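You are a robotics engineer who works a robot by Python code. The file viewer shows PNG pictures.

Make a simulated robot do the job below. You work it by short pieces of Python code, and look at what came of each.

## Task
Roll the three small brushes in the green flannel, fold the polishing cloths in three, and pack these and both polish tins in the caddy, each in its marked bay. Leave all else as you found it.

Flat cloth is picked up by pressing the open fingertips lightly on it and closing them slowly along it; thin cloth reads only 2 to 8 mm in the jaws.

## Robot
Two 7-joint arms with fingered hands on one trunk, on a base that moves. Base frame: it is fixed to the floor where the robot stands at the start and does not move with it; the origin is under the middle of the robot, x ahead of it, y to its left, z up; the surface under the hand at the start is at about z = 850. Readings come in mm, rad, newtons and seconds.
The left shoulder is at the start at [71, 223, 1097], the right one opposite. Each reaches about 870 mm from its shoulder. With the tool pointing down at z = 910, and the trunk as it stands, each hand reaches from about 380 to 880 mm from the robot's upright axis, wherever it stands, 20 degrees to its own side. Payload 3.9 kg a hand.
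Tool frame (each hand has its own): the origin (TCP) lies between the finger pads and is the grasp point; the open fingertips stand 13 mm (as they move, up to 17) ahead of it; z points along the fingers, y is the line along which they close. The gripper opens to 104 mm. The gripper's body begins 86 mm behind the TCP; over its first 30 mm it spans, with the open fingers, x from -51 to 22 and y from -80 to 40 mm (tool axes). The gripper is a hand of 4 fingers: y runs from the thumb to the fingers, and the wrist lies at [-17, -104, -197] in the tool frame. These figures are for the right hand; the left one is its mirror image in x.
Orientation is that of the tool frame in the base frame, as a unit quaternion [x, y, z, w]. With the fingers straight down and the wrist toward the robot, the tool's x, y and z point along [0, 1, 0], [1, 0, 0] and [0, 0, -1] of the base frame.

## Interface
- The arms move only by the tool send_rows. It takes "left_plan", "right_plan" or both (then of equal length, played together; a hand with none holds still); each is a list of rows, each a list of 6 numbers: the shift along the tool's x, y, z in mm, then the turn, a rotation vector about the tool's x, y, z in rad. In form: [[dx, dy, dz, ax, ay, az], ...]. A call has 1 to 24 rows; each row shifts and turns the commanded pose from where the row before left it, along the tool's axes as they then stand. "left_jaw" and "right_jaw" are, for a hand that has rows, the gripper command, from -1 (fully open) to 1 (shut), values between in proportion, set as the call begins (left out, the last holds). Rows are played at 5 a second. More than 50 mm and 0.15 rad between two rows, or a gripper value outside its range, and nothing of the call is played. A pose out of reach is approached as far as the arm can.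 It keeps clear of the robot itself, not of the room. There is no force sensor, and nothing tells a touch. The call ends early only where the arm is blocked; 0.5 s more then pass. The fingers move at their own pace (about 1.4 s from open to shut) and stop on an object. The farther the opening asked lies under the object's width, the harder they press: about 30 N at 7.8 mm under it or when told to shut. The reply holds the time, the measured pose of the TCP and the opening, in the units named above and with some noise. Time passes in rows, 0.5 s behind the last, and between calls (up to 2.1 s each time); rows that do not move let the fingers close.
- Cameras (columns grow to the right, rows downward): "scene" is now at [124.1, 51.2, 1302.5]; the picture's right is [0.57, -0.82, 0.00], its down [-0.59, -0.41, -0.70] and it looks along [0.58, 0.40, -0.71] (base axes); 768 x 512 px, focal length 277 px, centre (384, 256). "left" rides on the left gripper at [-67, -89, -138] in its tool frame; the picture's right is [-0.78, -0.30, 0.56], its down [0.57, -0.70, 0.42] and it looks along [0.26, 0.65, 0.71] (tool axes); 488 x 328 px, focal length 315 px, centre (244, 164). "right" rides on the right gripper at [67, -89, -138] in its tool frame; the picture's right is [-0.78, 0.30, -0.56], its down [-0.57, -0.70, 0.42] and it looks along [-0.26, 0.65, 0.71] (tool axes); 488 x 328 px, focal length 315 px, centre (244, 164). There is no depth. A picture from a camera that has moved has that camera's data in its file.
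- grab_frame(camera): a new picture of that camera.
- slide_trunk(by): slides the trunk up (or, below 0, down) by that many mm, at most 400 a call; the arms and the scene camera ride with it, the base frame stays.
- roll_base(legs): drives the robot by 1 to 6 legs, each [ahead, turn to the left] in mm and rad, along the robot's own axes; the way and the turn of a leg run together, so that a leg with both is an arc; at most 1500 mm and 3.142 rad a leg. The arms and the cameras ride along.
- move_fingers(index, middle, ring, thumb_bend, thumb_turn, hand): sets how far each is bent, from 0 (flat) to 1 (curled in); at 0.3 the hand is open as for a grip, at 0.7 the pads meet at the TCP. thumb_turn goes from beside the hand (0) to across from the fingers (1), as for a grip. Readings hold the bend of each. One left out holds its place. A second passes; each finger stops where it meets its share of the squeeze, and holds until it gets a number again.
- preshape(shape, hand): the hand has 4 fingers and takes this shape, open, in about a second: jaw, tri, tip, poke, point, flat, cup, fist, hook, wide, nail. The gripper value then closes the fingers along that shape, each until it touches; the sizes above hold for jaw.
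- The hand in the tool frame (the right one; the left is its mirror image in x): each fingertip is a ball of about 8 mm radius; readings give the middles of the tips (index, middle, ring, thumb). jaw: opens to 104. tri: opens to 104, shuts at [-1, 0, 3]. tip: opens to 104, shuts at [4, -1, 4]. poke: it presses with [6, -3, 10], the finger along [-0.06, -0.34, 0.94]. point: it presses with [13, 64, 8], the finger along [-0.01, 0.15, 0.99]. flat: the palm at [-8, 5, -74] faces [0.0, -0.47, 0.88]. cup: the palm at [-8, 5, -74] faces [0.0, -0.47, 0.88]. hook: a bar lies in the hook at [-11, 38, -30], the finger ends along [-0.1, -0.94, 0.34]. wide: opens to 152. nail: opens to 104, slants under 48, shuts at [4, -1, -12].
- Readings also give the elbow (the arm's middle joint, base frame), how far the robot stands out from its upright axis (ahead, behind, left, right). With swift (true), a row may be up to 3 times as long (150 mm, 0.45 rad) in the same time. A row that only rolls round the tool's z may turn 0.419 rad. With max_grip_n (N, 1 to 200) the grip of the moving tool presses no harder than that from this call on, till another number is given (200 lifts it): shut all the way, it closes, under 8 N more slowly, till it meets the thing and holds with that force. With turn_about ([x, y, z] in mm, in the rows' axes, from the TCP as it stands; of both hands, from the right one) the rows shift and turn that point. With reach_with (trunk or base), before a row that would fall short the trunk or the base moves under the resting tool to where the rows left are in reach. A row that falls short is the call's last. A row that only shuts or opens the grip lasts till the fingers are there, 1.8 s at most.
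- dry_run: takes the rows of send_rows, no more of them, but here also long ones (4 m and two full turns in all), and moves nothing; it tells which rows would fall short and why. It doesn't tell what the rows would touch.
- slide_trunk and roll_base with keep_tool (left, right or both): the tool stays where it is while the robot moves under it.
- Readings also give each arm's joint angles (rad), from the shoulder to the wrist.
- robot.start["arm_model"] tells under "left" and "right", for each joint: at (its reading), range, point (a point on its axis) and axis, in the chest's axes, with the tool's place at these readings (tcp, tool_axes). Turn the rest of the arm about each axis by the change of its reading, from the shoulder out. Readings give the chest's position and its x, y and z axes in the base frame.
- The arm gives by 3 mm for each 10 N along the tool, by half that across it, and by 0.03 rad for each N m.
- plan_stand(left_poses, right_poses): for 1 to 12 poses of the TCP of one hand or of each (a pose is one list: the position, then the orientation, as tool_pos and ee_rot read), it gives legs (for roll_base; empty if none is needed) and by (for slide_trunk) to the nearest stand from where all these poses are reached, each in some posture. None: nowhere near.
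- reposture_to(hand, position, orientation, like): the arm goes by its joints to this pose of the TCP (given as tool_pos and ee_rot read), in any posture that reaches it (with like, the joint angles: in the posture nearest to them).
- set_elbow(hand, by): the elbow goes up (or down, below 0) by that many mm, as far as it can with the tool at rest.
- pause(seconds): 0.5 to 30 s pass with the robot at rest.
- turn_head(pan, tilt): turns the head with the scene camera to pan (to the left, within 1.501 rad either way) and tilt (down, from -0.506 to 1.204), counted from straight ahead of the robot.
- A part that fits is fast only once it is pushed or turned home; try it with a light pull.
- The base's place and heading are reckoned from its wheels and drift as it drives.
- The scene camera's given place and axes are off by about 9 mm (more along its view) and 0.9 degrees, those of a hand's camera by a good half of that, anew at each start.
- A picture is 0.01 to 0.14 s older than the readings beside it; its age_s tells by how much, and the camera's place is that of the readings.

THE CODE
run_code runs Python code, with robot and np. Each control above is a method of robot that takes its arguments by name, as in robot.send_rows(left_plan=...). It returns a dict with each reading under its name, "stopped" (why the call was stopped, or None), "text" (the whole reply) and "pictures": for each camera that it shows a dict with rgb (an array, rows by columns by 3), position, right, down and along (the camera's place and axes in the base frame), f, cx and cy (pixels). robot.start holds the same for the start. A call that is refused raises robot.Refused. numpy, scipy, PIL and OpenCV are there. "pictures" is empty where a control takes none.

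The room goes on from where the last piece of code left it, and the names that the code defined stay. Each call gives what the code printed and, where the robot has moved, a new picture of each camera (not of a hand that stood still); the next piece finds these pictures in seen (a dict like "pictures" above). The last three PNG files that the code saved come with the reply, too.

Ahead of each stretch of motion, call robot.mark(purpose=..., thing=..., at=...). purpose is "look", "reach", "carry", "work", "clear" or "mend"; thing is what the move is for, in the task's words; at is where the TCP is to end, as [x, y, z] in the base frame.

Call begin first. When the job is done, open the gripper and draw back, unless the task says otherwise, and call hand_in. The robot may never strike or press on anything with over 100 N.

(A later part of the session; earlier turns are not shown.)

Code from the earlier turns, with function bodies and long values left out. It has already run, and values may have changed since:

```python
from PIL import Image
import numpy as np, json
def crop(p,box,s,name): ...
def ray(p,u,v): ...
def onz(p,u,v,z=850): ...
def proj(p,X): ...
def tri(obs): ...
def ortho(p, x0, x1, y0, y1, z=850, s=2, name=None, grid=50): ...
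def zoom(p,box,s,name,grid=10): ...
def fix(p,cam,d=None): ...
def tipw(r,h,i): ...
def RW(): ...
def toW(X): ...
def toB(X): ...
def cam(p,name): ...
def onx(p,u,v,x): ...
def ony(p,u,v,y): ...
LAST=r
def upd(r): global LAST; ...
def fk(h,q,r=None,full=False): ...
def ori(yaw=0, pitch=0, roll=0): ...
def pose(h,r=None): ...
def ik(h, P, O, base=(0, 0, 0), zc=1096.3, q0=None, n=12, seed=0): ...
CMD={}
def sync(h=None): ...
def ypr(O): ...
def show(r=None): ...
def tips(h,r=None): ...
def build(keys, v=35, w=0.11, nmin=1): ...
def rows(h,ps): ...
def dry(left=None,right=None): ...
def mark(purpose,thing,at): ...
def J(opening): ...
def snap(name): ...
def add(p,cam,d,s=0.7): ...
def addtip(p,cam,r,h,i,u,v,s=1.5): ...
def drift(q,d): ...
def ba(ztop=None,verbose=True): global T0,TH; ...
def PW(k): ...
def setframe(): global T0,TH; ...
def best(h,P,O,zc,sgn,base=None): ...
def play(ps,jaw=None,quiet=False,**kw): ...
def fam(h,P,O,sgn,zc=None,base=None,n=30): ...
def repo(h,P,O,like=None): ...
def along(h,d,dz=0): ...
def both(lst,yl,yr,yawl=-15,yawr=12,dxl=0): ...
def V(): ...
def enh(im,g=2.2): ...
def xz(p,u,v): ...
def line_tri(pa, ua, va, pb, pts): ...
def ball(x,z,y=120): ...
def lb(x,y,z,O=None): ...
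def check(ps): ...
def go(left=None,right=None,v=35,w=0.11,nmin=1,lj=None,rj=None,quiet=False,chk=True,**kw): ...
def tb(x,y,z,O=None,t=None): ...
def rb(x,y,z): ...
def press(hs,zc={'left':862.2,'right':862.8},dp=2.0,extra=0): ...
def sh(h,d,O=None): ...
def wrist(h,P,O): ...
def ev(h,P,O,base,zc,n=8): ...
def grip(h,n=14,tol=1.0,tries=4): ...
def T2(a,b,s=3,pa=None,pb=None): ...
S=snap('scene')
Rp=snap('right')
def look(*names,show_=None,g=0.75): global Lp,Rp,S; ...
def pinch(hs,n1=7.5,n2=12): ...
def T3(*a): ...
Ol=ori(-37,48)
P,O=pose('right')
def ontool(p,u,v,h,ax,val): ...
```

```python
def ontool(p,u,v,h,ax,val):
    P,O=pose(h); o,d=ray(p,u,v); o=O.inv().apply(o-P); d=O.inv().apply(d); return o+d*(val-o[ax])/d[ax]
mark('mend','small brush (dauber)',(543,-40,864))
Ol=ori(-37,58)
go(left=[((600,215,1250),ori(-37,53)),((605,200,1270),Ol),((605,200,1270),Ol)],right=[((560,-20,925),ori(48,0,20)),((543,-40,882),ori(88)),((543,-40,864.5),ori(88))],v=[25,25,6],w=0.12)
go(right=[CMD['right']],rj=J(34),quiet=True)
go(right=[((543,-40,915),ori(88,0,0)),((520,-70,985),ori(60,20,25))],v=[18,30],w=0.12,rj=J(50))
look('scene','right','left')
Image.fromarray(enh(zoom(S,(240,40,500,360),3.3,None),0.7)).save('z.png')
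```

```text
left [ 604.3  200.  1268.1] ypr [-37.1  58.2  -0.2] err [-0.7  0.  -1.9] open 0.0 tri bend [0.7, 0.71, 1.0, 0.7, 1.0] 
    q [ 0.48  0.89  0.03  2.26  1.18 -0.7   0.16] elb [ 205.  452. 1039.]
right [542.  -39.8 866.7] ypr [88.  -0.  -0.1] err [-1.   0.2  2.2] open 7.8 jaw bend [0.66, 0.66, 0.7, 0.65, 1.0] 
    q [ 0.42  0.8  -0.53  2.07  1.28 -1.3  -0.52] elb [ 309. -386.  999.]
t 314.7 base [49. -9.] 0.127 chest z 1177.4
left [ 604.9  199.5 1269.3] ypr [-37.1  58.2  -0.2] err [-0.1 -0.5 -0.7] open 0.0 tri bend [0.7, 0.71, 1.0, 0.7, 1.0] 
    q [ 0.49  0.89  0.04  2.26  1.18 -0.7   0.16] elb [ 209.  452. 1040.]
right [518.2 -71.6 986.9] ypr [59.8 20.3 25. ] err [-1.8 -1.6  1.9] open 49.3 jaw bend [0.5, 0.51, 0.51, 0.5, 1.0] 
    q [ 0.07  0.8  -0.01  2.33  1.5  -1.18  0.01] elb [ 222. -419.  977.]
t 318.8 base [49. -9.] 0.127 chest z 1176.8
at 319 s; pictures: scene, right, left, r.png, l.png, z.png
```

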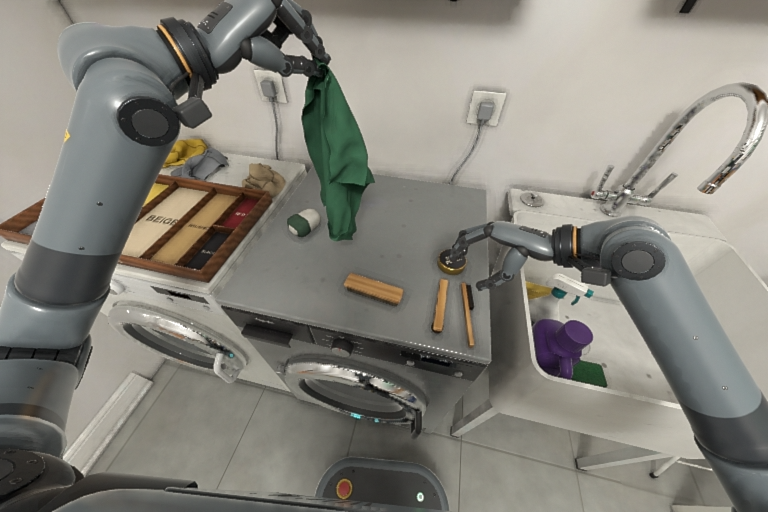

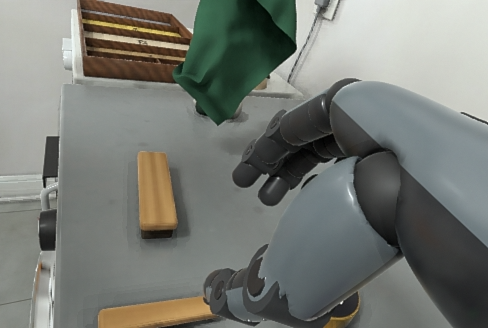

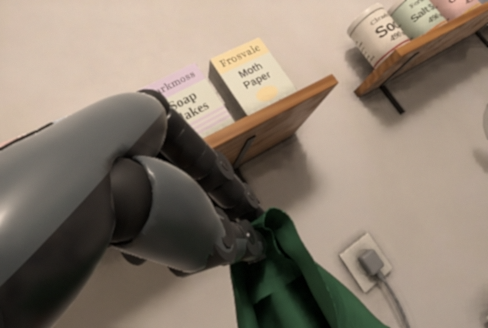

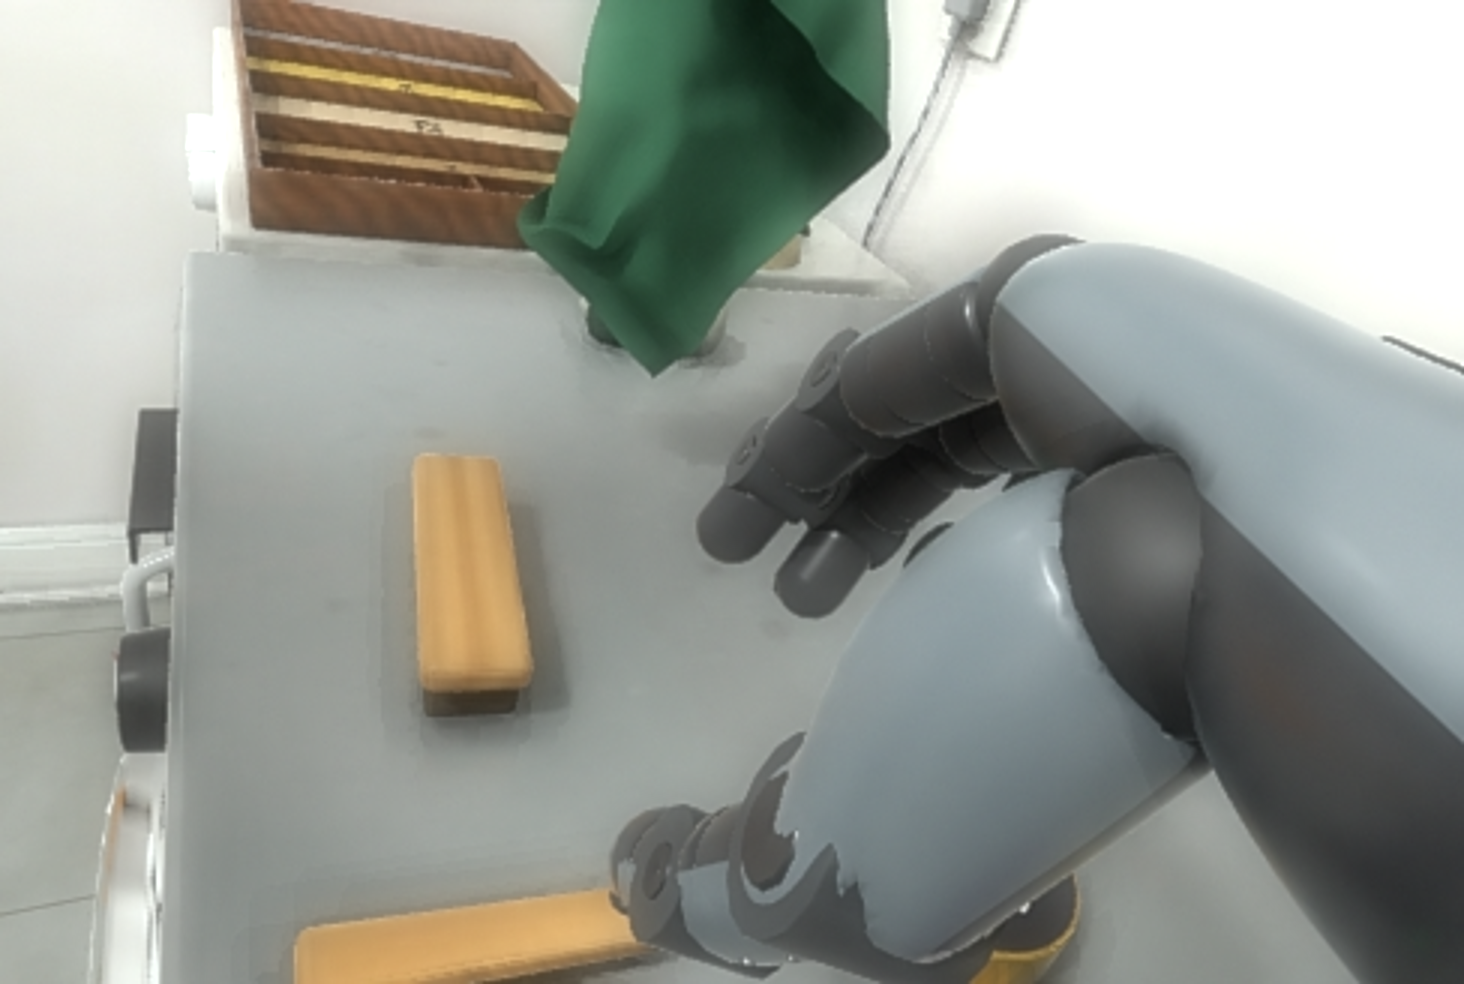

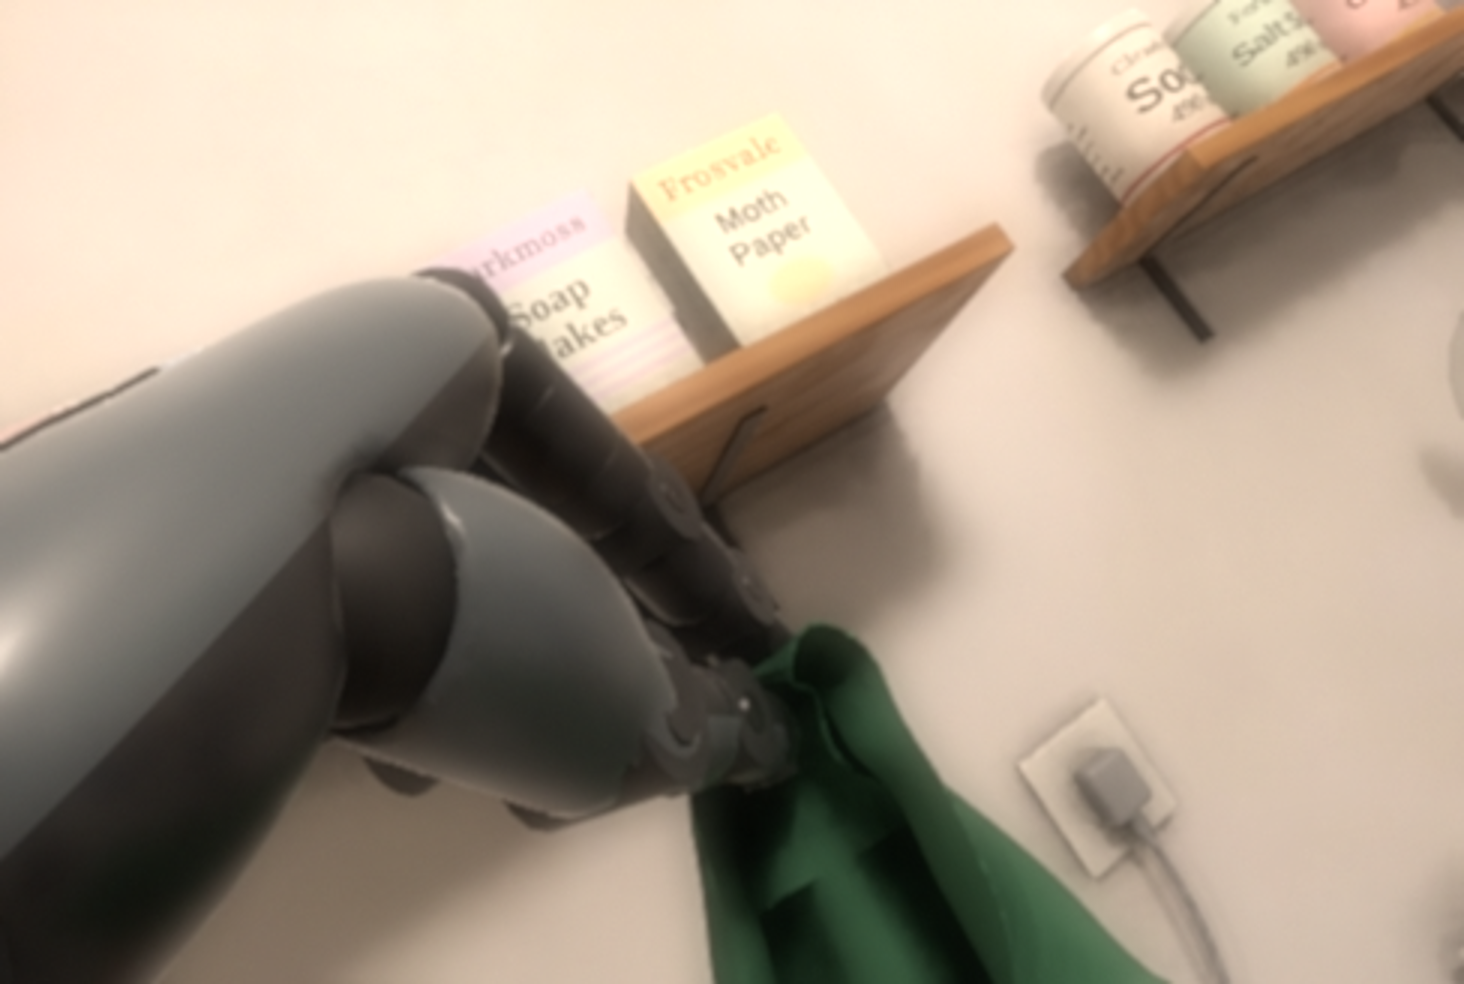

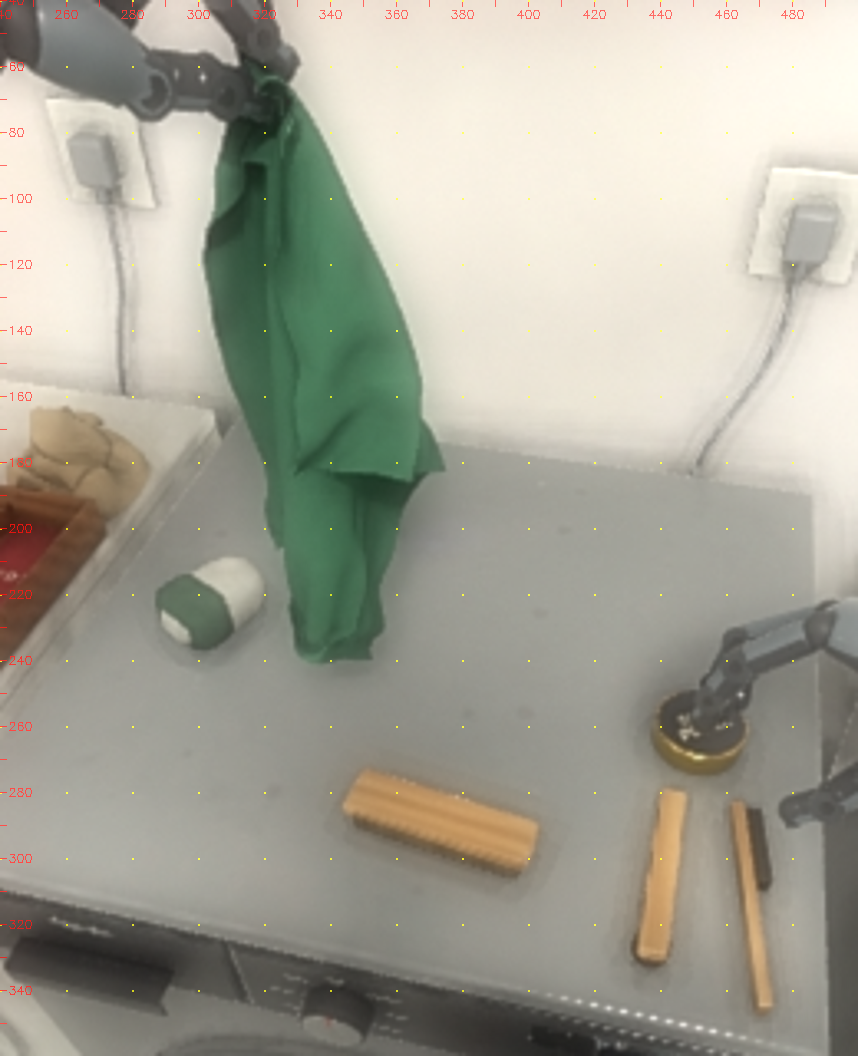

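```python
for x in (560,580,600,620): print(onx(S,330,184,x).round(),onx(S,365,185,x).round(),onx(S,374,183,x).round())
print(tri([(S,374.5,182.5),(Rp,888/3,150/3)]),tri([(S,352,239),(Rp,654/3,378/3)]))
Og=ori(5,0,82)
dry(right=[((510,110,1025),Og),((590,185,1020),Og),((590,185,1065),Og)])
```

```text
[ 560.  191. 1102.] [ 560.  129. 1110.] [ 560.  114. 1116.]
[ 580.  200. 1087.] [ 580.  135. 1095.] [ 580.  119. 1102.]
[ 600.  209. 1072.] [ 600.  141. 1081.] [ 600.  124. 1088.]
[ 620.  219. 1058.] [ 620.  146. 1067.] [ 620.  128. 1074.]
(array([ 675.27137351,  141.00667862, 1036.49201688]), [array([-0. ,  0.1]), array([ 0.2, -0.1])]) (array([618.84975413, 183.80073455, 910.79691761]), [array([-0. ,  0.1]), array([ 0.1, -0.1])])
every row is in reach
at 319 s; pictures: scene
```

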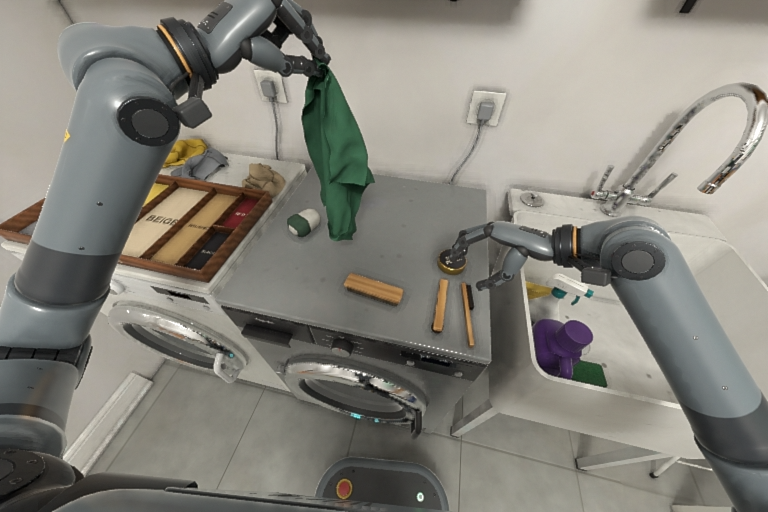

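```python
mark('mend','green flannel',(595,195,1085))
go(right=[((535,90,1030),Og)],v=30,w=0.12,rj=J(48))
look('scene','right')
Image.fromarray(enh(zoom(S,(280,50,420,260),5,None),0.7)).save('z.png')
```

```text
left [ 604.9  199.4 1269.2] ypr [-37.1  58.2  -0.2] err [-0.1 -0.6 -0.8] open 0.0 tri bend [0.7, 0.71, 1.0, 0.7, 1.0] 
    q [ 0.49  0.89  0.03  2.26  1.18 -0.71  0.16] elb [ 209.  452. 1040.]
right [ 534.9   89.4 1031.4] ypr [ 6.5  1.7 82.2] err [-0.1 -0.6  1.4] open 48.3 jaw bend [0.51, 0.52, 0.51, 0.5, 1.0] 
    q [-0.04  0.2  -0.43  2.32  0.67 -0.78  1.11] elb [ 165. -265.  889.]
t 321.5 base [49. -9.] 0.127 chest z 1176.7
at 321 s; pictures: scene, right, r.png, z.png
```

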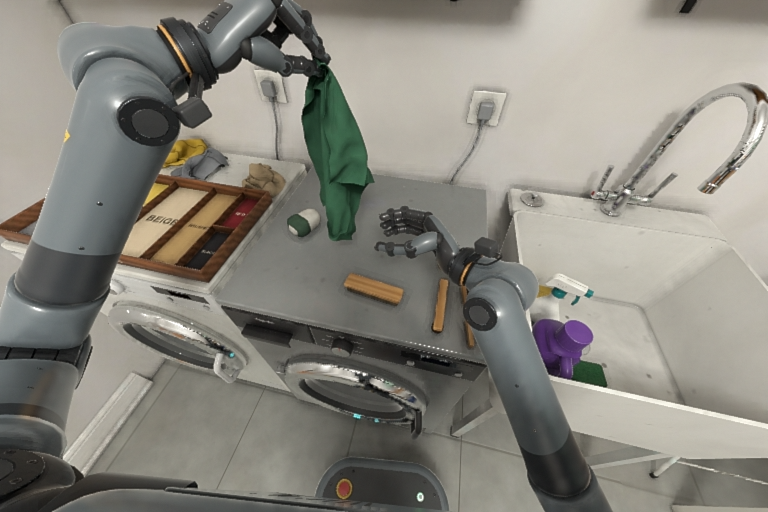

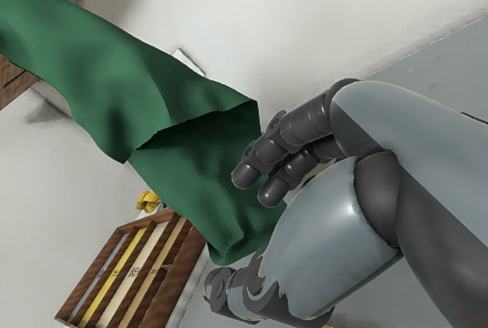

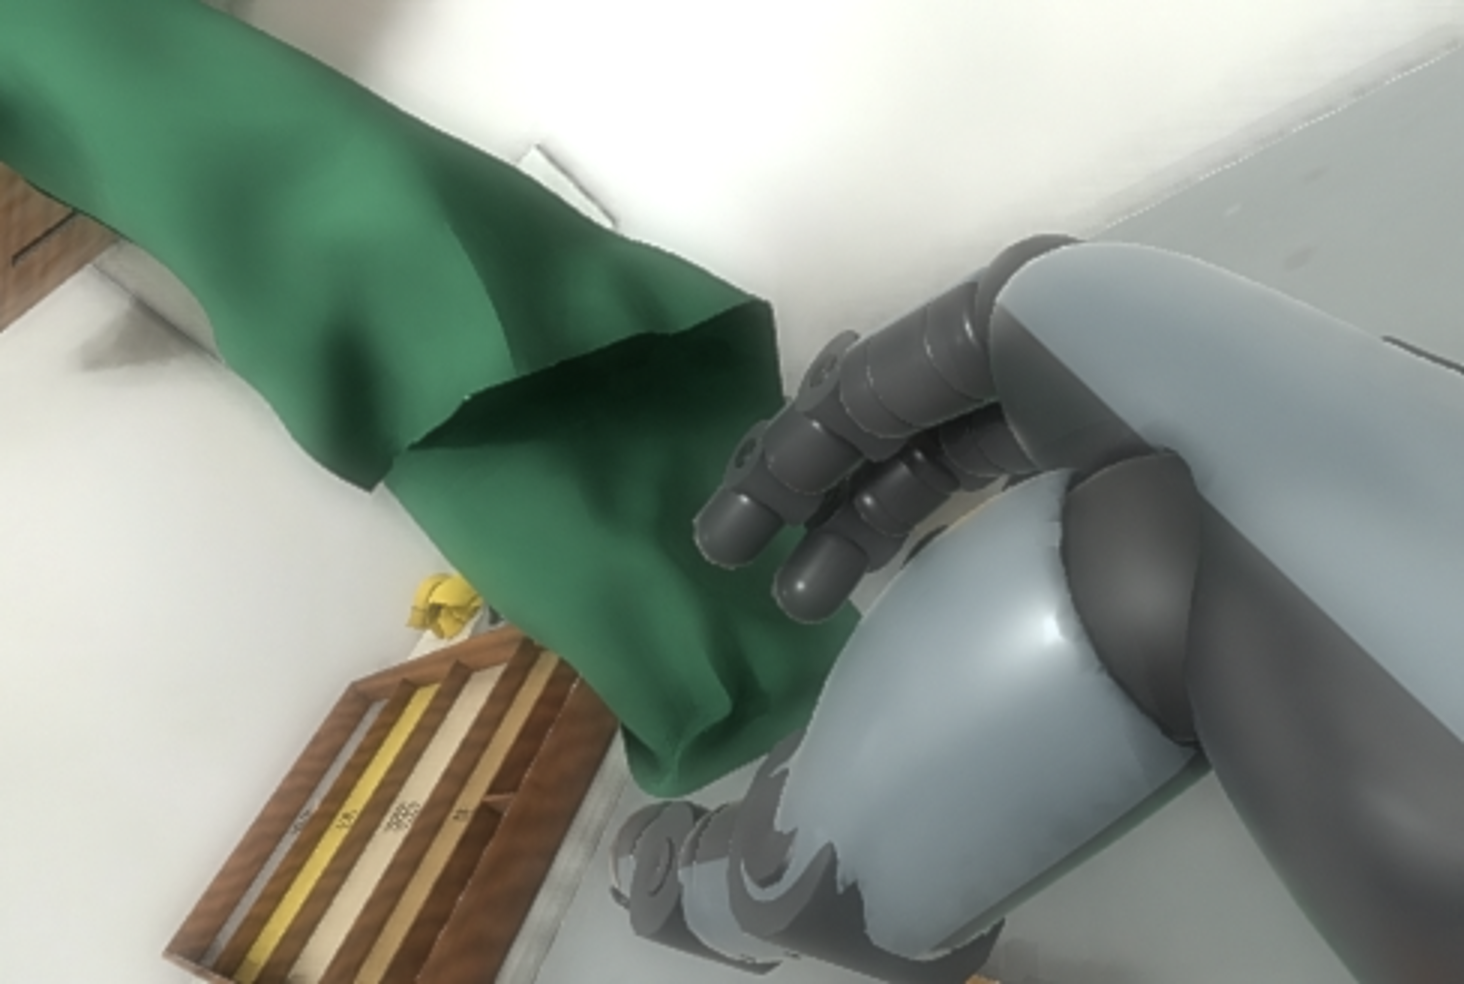

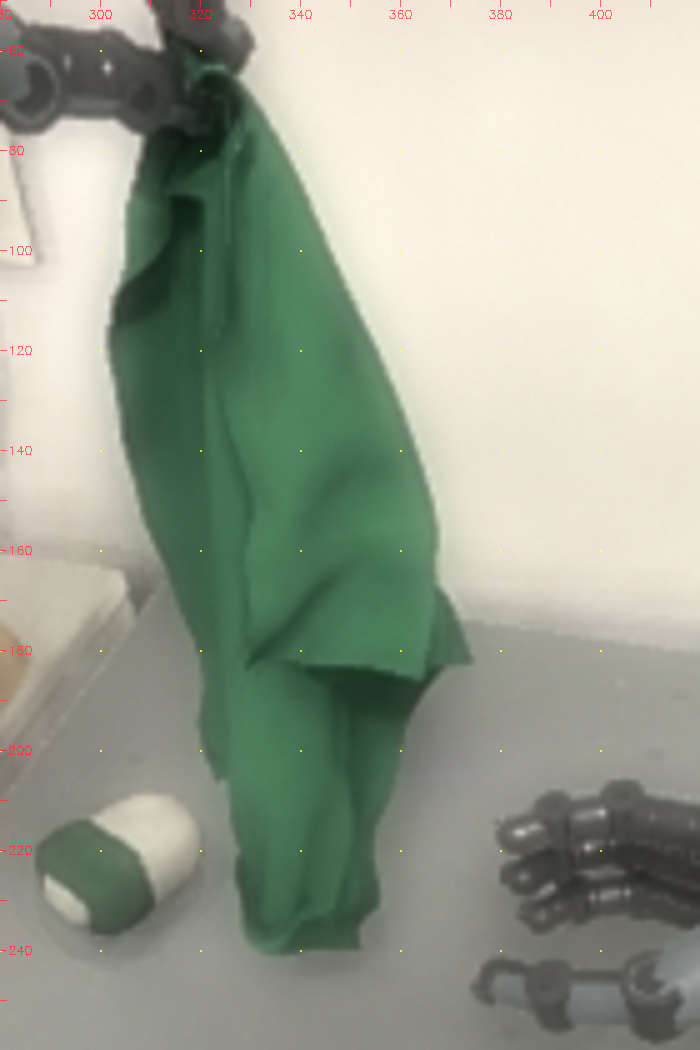

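```python
B=T3((S,329.3,184),(Rp,370/3,491/3))
T3((S,364.5,186),(Rp,515/3,377/3))
T3((S,374.3,182.5),(Rp,767/3,301/3))
print(line_tri(Rp,412/3,446/3,S,[(329.3,184),(336,181.5),(345,183),(364,186)]))
print(line_tri(Rp,467/3,399/3,S,[(329.3,184),(336,181.5),(345,183),(364,186)]))
print(line_tri(Rp,212/3,335/3,S,[(323,120),(330,150),(329.5,170),(329.3,184)]))
T3((S,334,240),(Rp,660/3,795/3))
for y in (200,220,240): print(ony(Rp,390/3,490/3,y).round(),ony(Rp,490/3,605/3,y).round())
```

```text
[ 574.3  199.1 1091.3] [[0.0, -0.1], [0.1, 0.3]]
[ 589.4  138.1 1087.4] [[0.2, -0.5], [0.2, 1.5]]
[ 672.1  139.9 1040.2] [[0.3, -0.5], [0.0, 1.4]]
(array([ 582.3,  179.7, 1092.2]), np.float64(0.0))
(array([ 579.7,  142. , 1093.1]), np.float64(0.01))
(array([ 579.4,  192.5, 1143.9]), np.float64(0.05))
[551.3 197.7 972.4] [[-0.0, -0.2], [0.2, 0.5]]
[ 579.  200. 1087.] [ 569.  200. 1047.]
[ 588.  220. 1085.] [ 578.  220. 1041.]
[ 598.  240. 1083.] [ 587.  240. 1035.]
at 321 s; pictures: none, as the robot has not moved
```

```python
Og=ori(0,0,120)
go(right=[((572,125,1025),ori(0,0,105)),((580,160,1060),Og),((579,180,1102),Og)],v=[25,16,10],w=0.11,rj=J(42))
print(tips('right').round(1))
look('scene','right')
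Image.fromarray(enh(zoom(S,(280,50,420,260),5,None),0.7)).save('z.png')
```

```text
left [ 604.9  199.3 1269.1] ypr [-37.1  58.2  -0.2] err [-0.1 -0.7 -0.9] open 0.0 tri bend [0.7, 0.71, 1.0, 0.7, 1.0] 
    q [ 0.49  0.89  0.03  2.26  1.18 -0.71  0.16] elb [ 210.  452. 1035.]
right [ 577.7  179.8 1101.8] ypr [ 180.  -179.9   59.8] err [-1.3 -0.2 -0.2] open 42.6 jaw bend [0.54, 0.54, 0.54, 0.53, 1.0] 
    q [ 0.11 -0.05 -0.57  1.95  0.87 -0.13  1.1 ] elb [ 202. -181.  893.]
t 324.6 base [49. -9.] 0.127 chest z 1177.1
[[ 606.4  179.4 1111. ]
 [ 606.4  189.2 1094.4]
 [ 607.7  195.8 1073.8]
 [ 549.3  183.1 1103.1]]
at 325 s; pictures: scene, right, r.png, z.png
```

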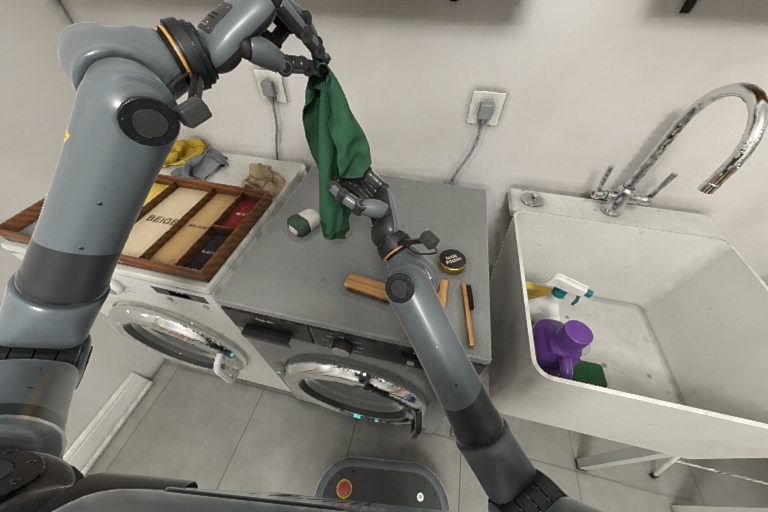

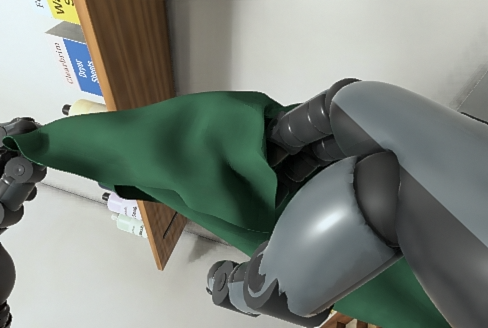

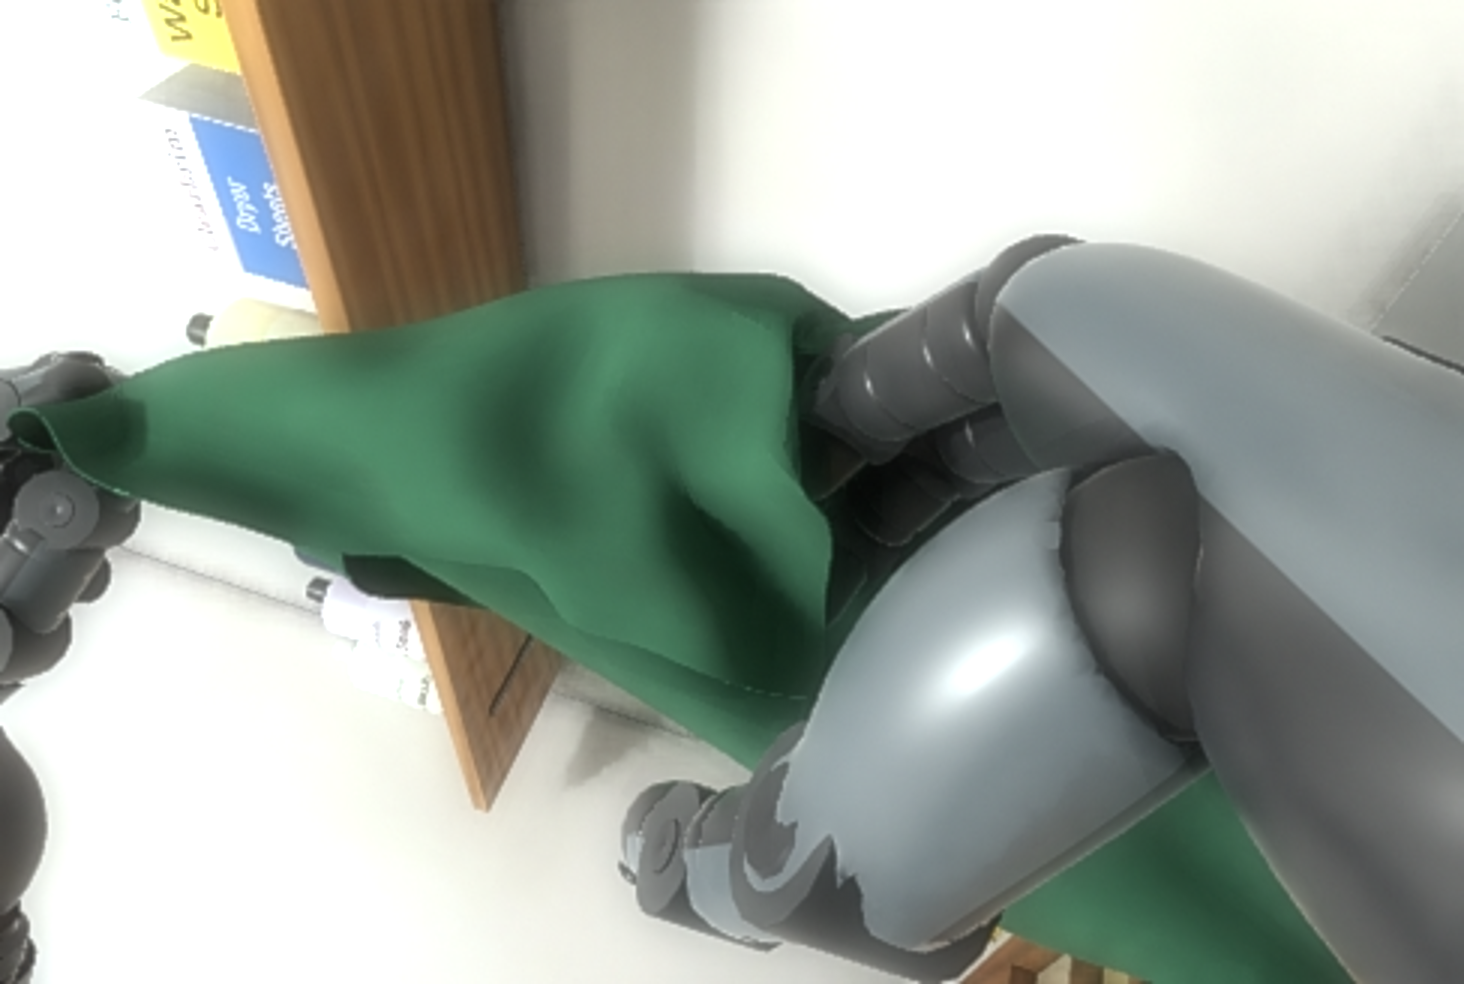

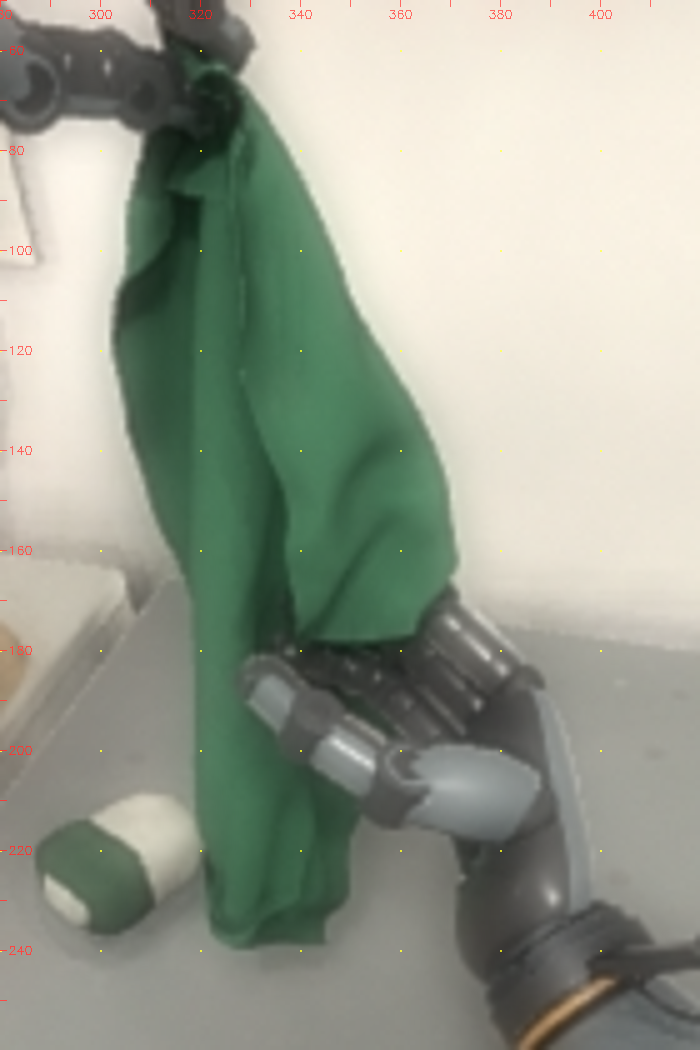

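```python
go(right=[sh('right',[4,-1,2])],v=3,rj=1,max_grip_n=14,quiet=True); print(LAST['right_opening'])
grip('right',14)
print(tips('right').round(1))
look('scene','right')
Image.fromarray(enh(zoom(S,(280,50,420,260),5,None),0.7)).save('z.png')
```

```text
27.8
open 9.4 [0.67, 0.7, 0.67, 0.64, 1.0] 327.6
open 0.0 [0.7, 0.71, 0.71, 0.7, 1.0] 328.4
[[ 587.2  177.6 1113.1]
 [ 584.9  187.5 1098.2]
 [ 585.7  193.1 1079.1]
 [ 574.8  181.5 1106.8]]
at 329 s; pictures: scene, right, r.png, z.png
```

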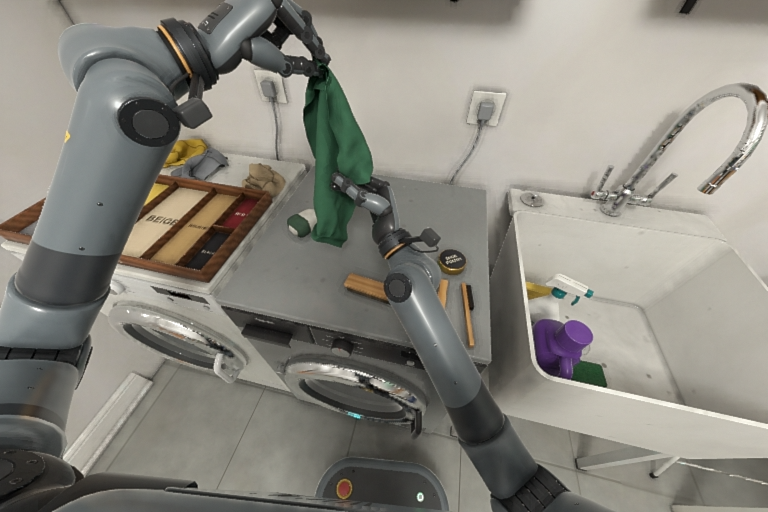

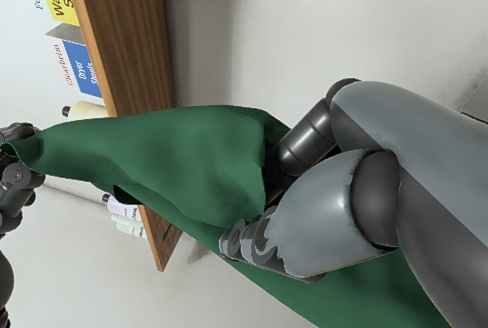

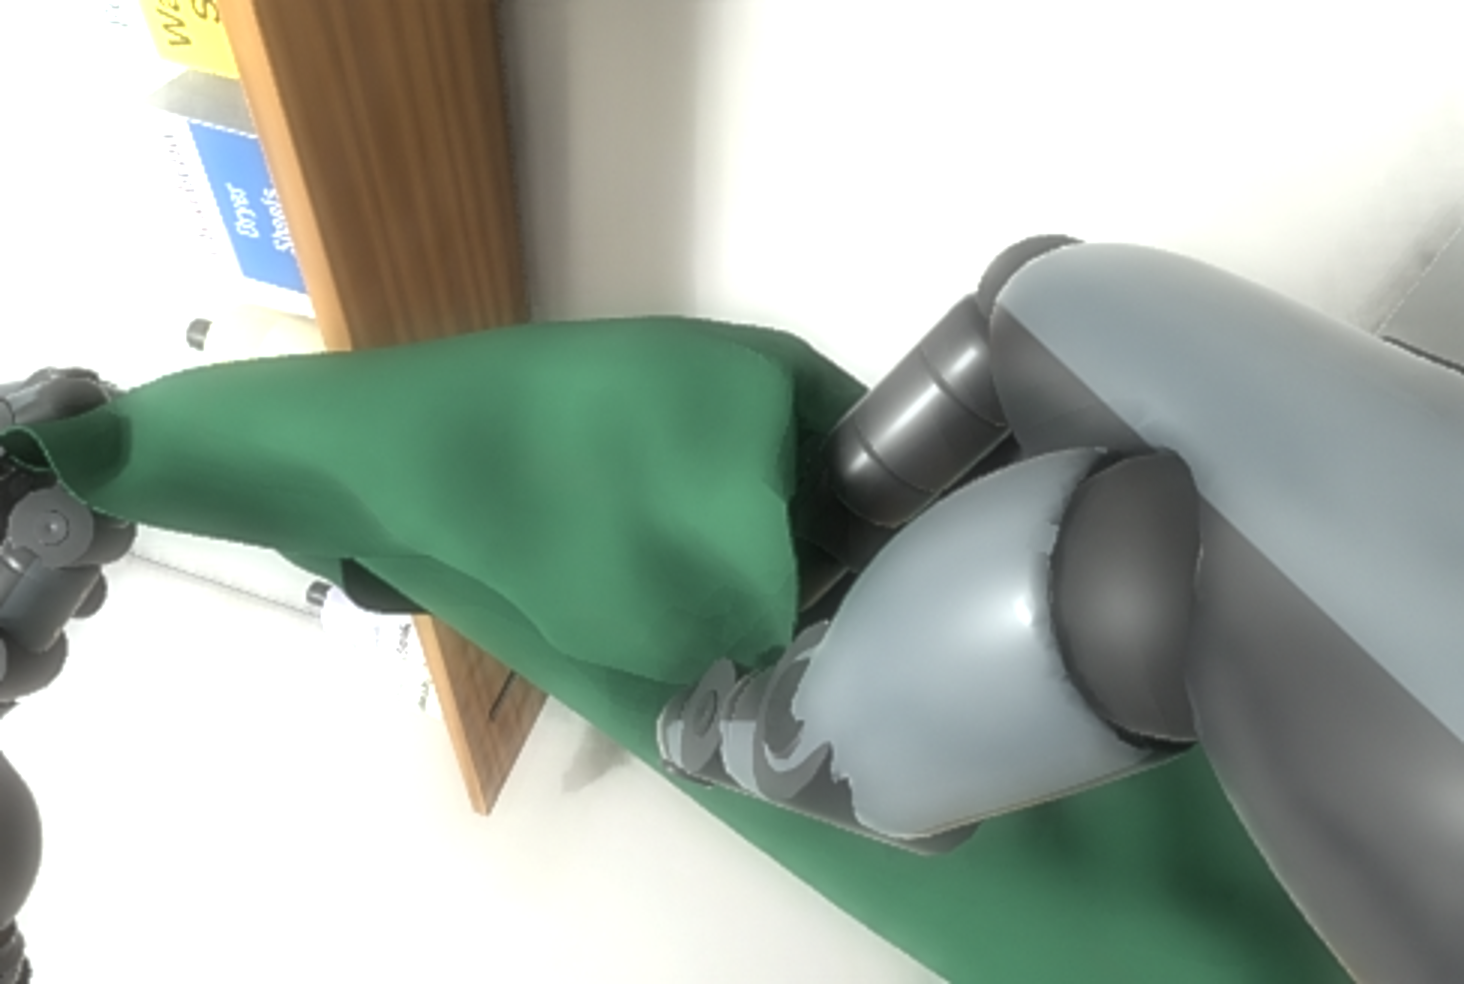

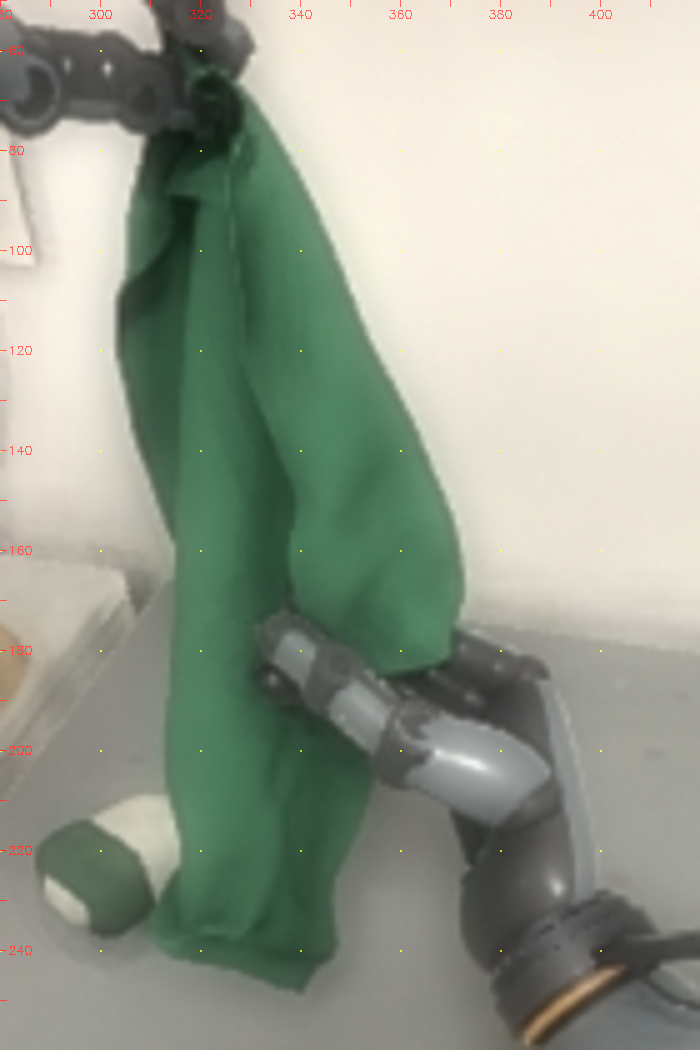

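```python
KL=[((608,208,1250),ori(-34,55)),((612,220,1225),ori(-30,50))]
KR=[((592,105,1150),ori(8,15,78)),((612,45,1222),ori(22,45,22))]
go(left=KL,right=KR,v=22,w=0.11)
look('scene','right')
Image.fromarray(enh(zoom(S,(250,40,480,300),4,None),0.7)).save('z.png')
```

```text
left [ 613.4  221.3 1224.6] ypr [-30.   50.3  -0. ] err [ 1.4  1.3 -0.4] open 0.0 tri bend [0.7, 0.71, 1.0, 0.7, 1.0] 
    q [ 0.43  0.91 -0.    2.28  1.   -0.79  0.28] elb [ 195.  456. 1034.]
right [ 612.2   44.  1222.4] ypr [21.9 44.9 22.4] err [ 0.2 -1.   0.4] open 0.0 jaw bend [0.71, 0.71, 0.72, 0.7, 1.0] 
    q [ 0.76  0.61 -0.55  2.33  0.1  -1.34  1.24] elb [ 389. -312. 1030.]
t 333.7 base [49. -9.] 0.127 chest z 1176.9
at 334 s; pictures: scene, right, left, r.png, z.png
```

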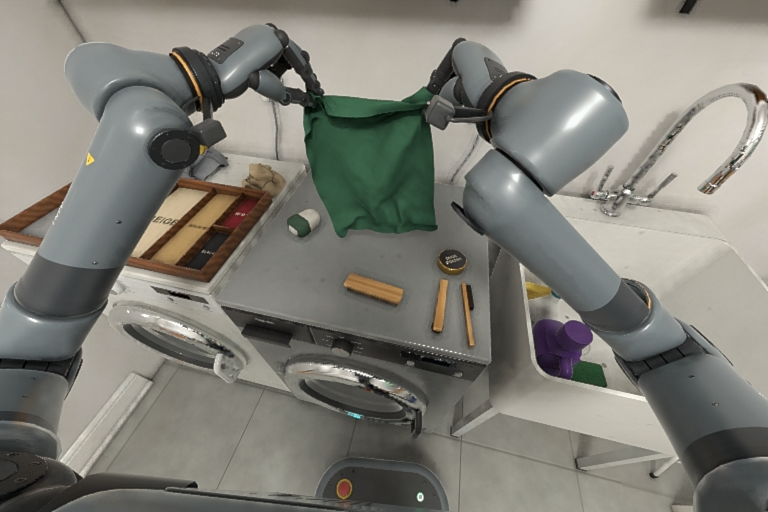

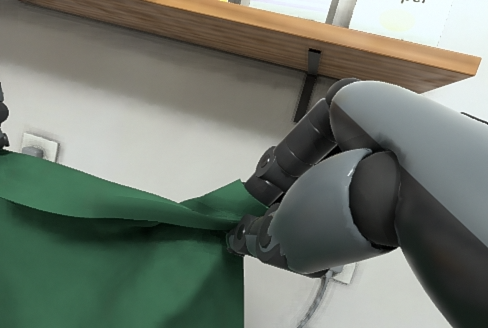

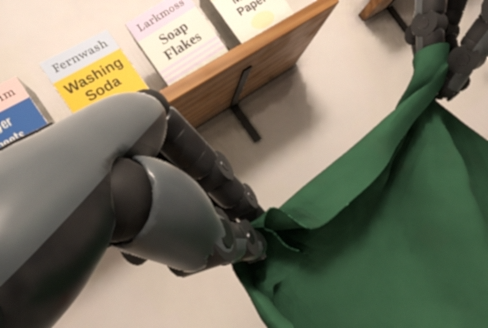

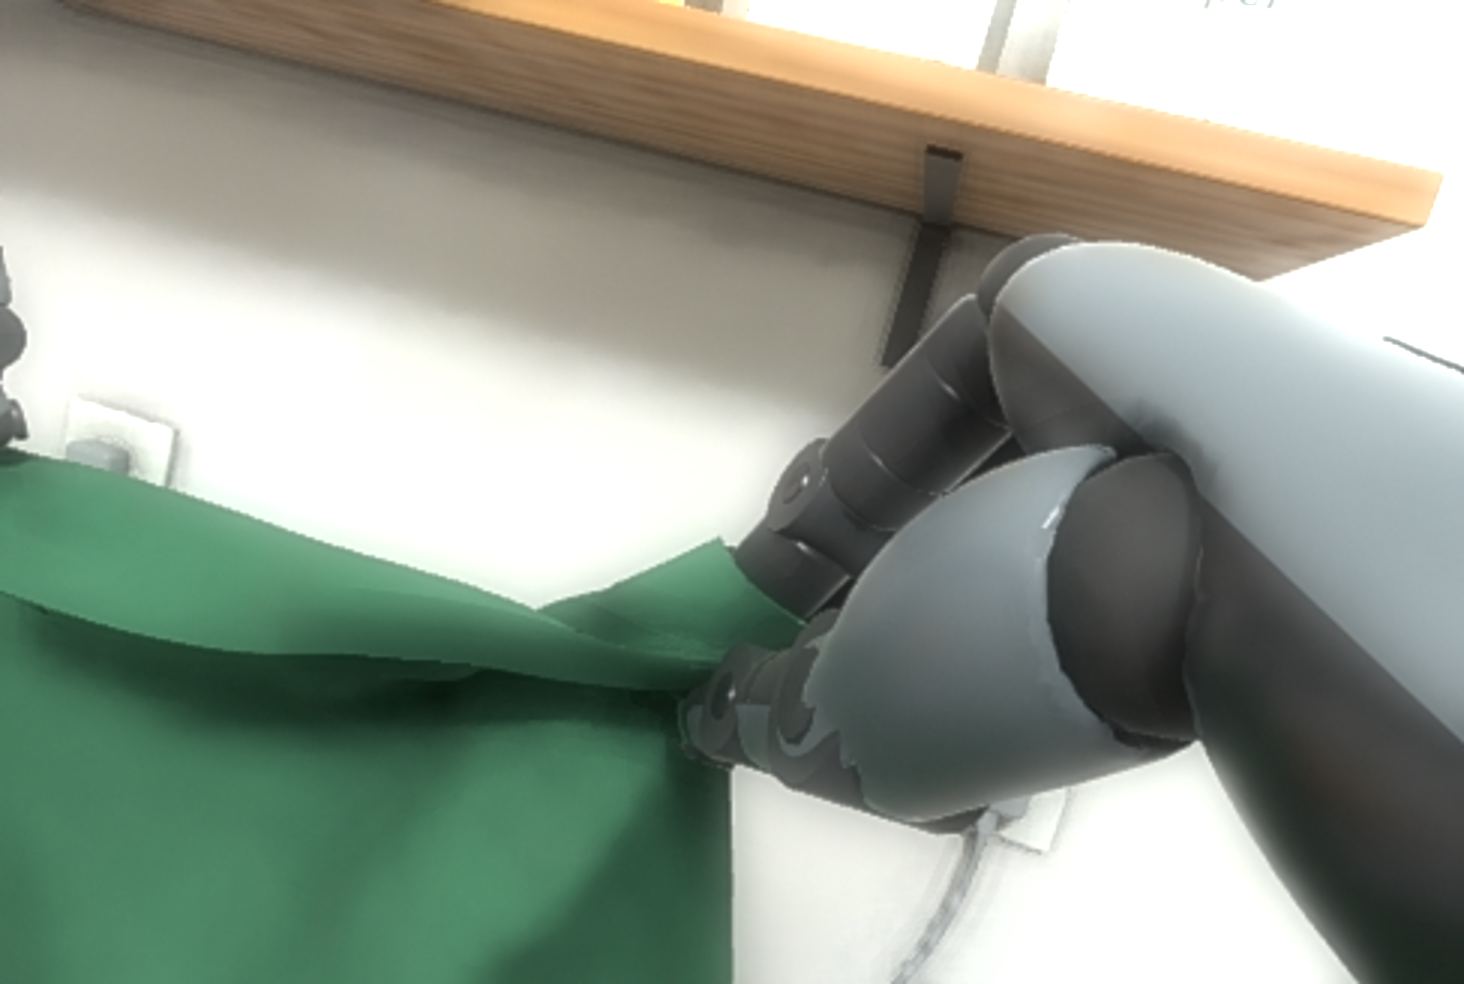

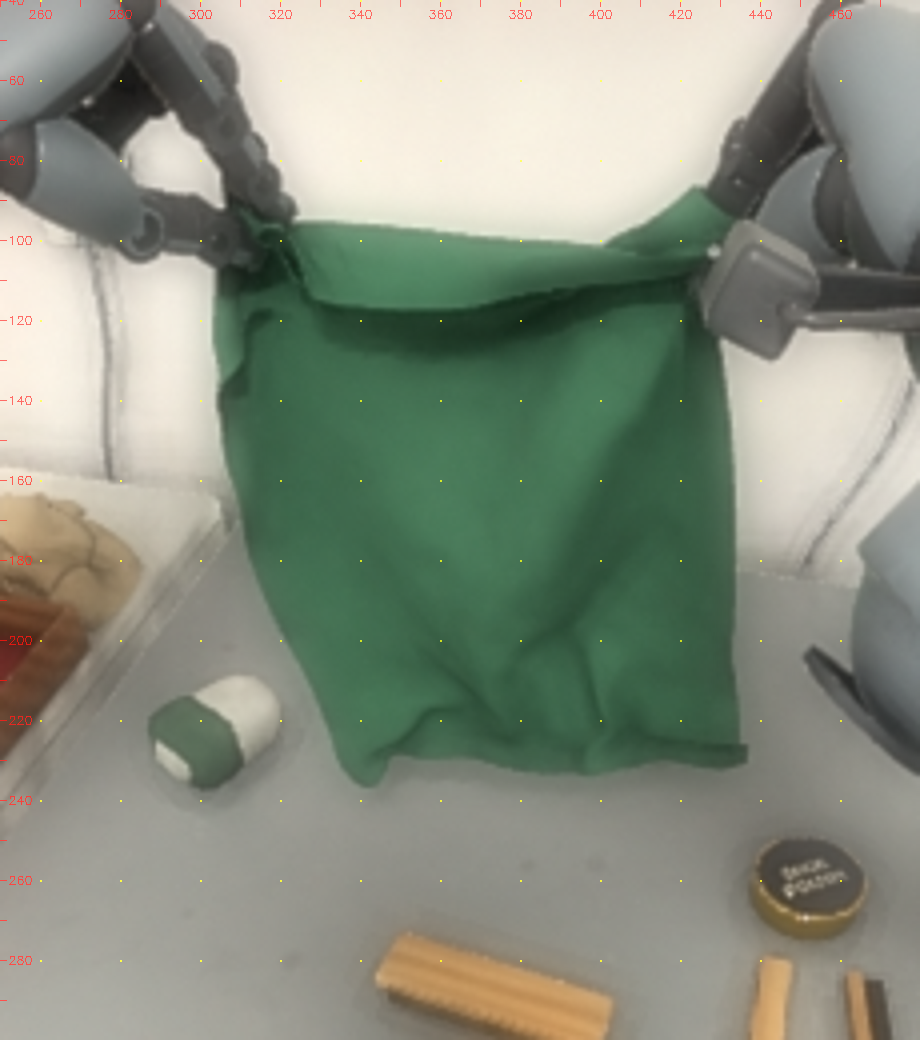

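```python
look('scene')
Image.fromarray(enh(zoom(S,(290,160,460,260),7,None),0.6)).save('z.png')
for x in (590,610,630): print([onx(S,u,v,x).round().tolist() for u,v in [(342,236),(360,229),(398,233),(437,229),(304,125),(433,150)]])
KL=[((580,205,1150),ori(-28,42)),((610,205,1095),ori(-25,35)),((700,205,1000),ori(-20,25)),((790,205,915),ori(-15,18)),((850,205,875),ori(-12,15))]
KR=[((580,25,1150),ori(20,38,15)),((610,25,1095),ori(20,32,10)),((700,25,1000),ori(18,25,5)),((790,25,915),ori(15,18)),((850,25,875),ori(12,15))]
dry(KL,KR)
```

```text
[[590.0, 196.0, 947.0], [590.0, 153.0, 977.0], [590.0, 72.0, 983.0], [590.0, -4.0, 1010.0], [590.0, 234.0, 1185.0], [590.0, 27.0, 1169.0]]
[[610.0, 204.0, 925.0], [610.0, 159.0, 957.0], [610.0, 74.0, 963.0], [610.0, -5.0, 992.0], [610.0, 244.0, 1175.0], [610.0, 28.0, 1159.0]]
[[630.0, 213.0, 904.0], [630.0, 166.0, 937.0], [630.0, 77.0, 944.0], [630.0, -6.0, 974.0], [630.0, 254.0, 1166.0], [630.0, 28.0, 1148.0]]
every row is in reach
at 334 s; pictures: scene, z.png
```

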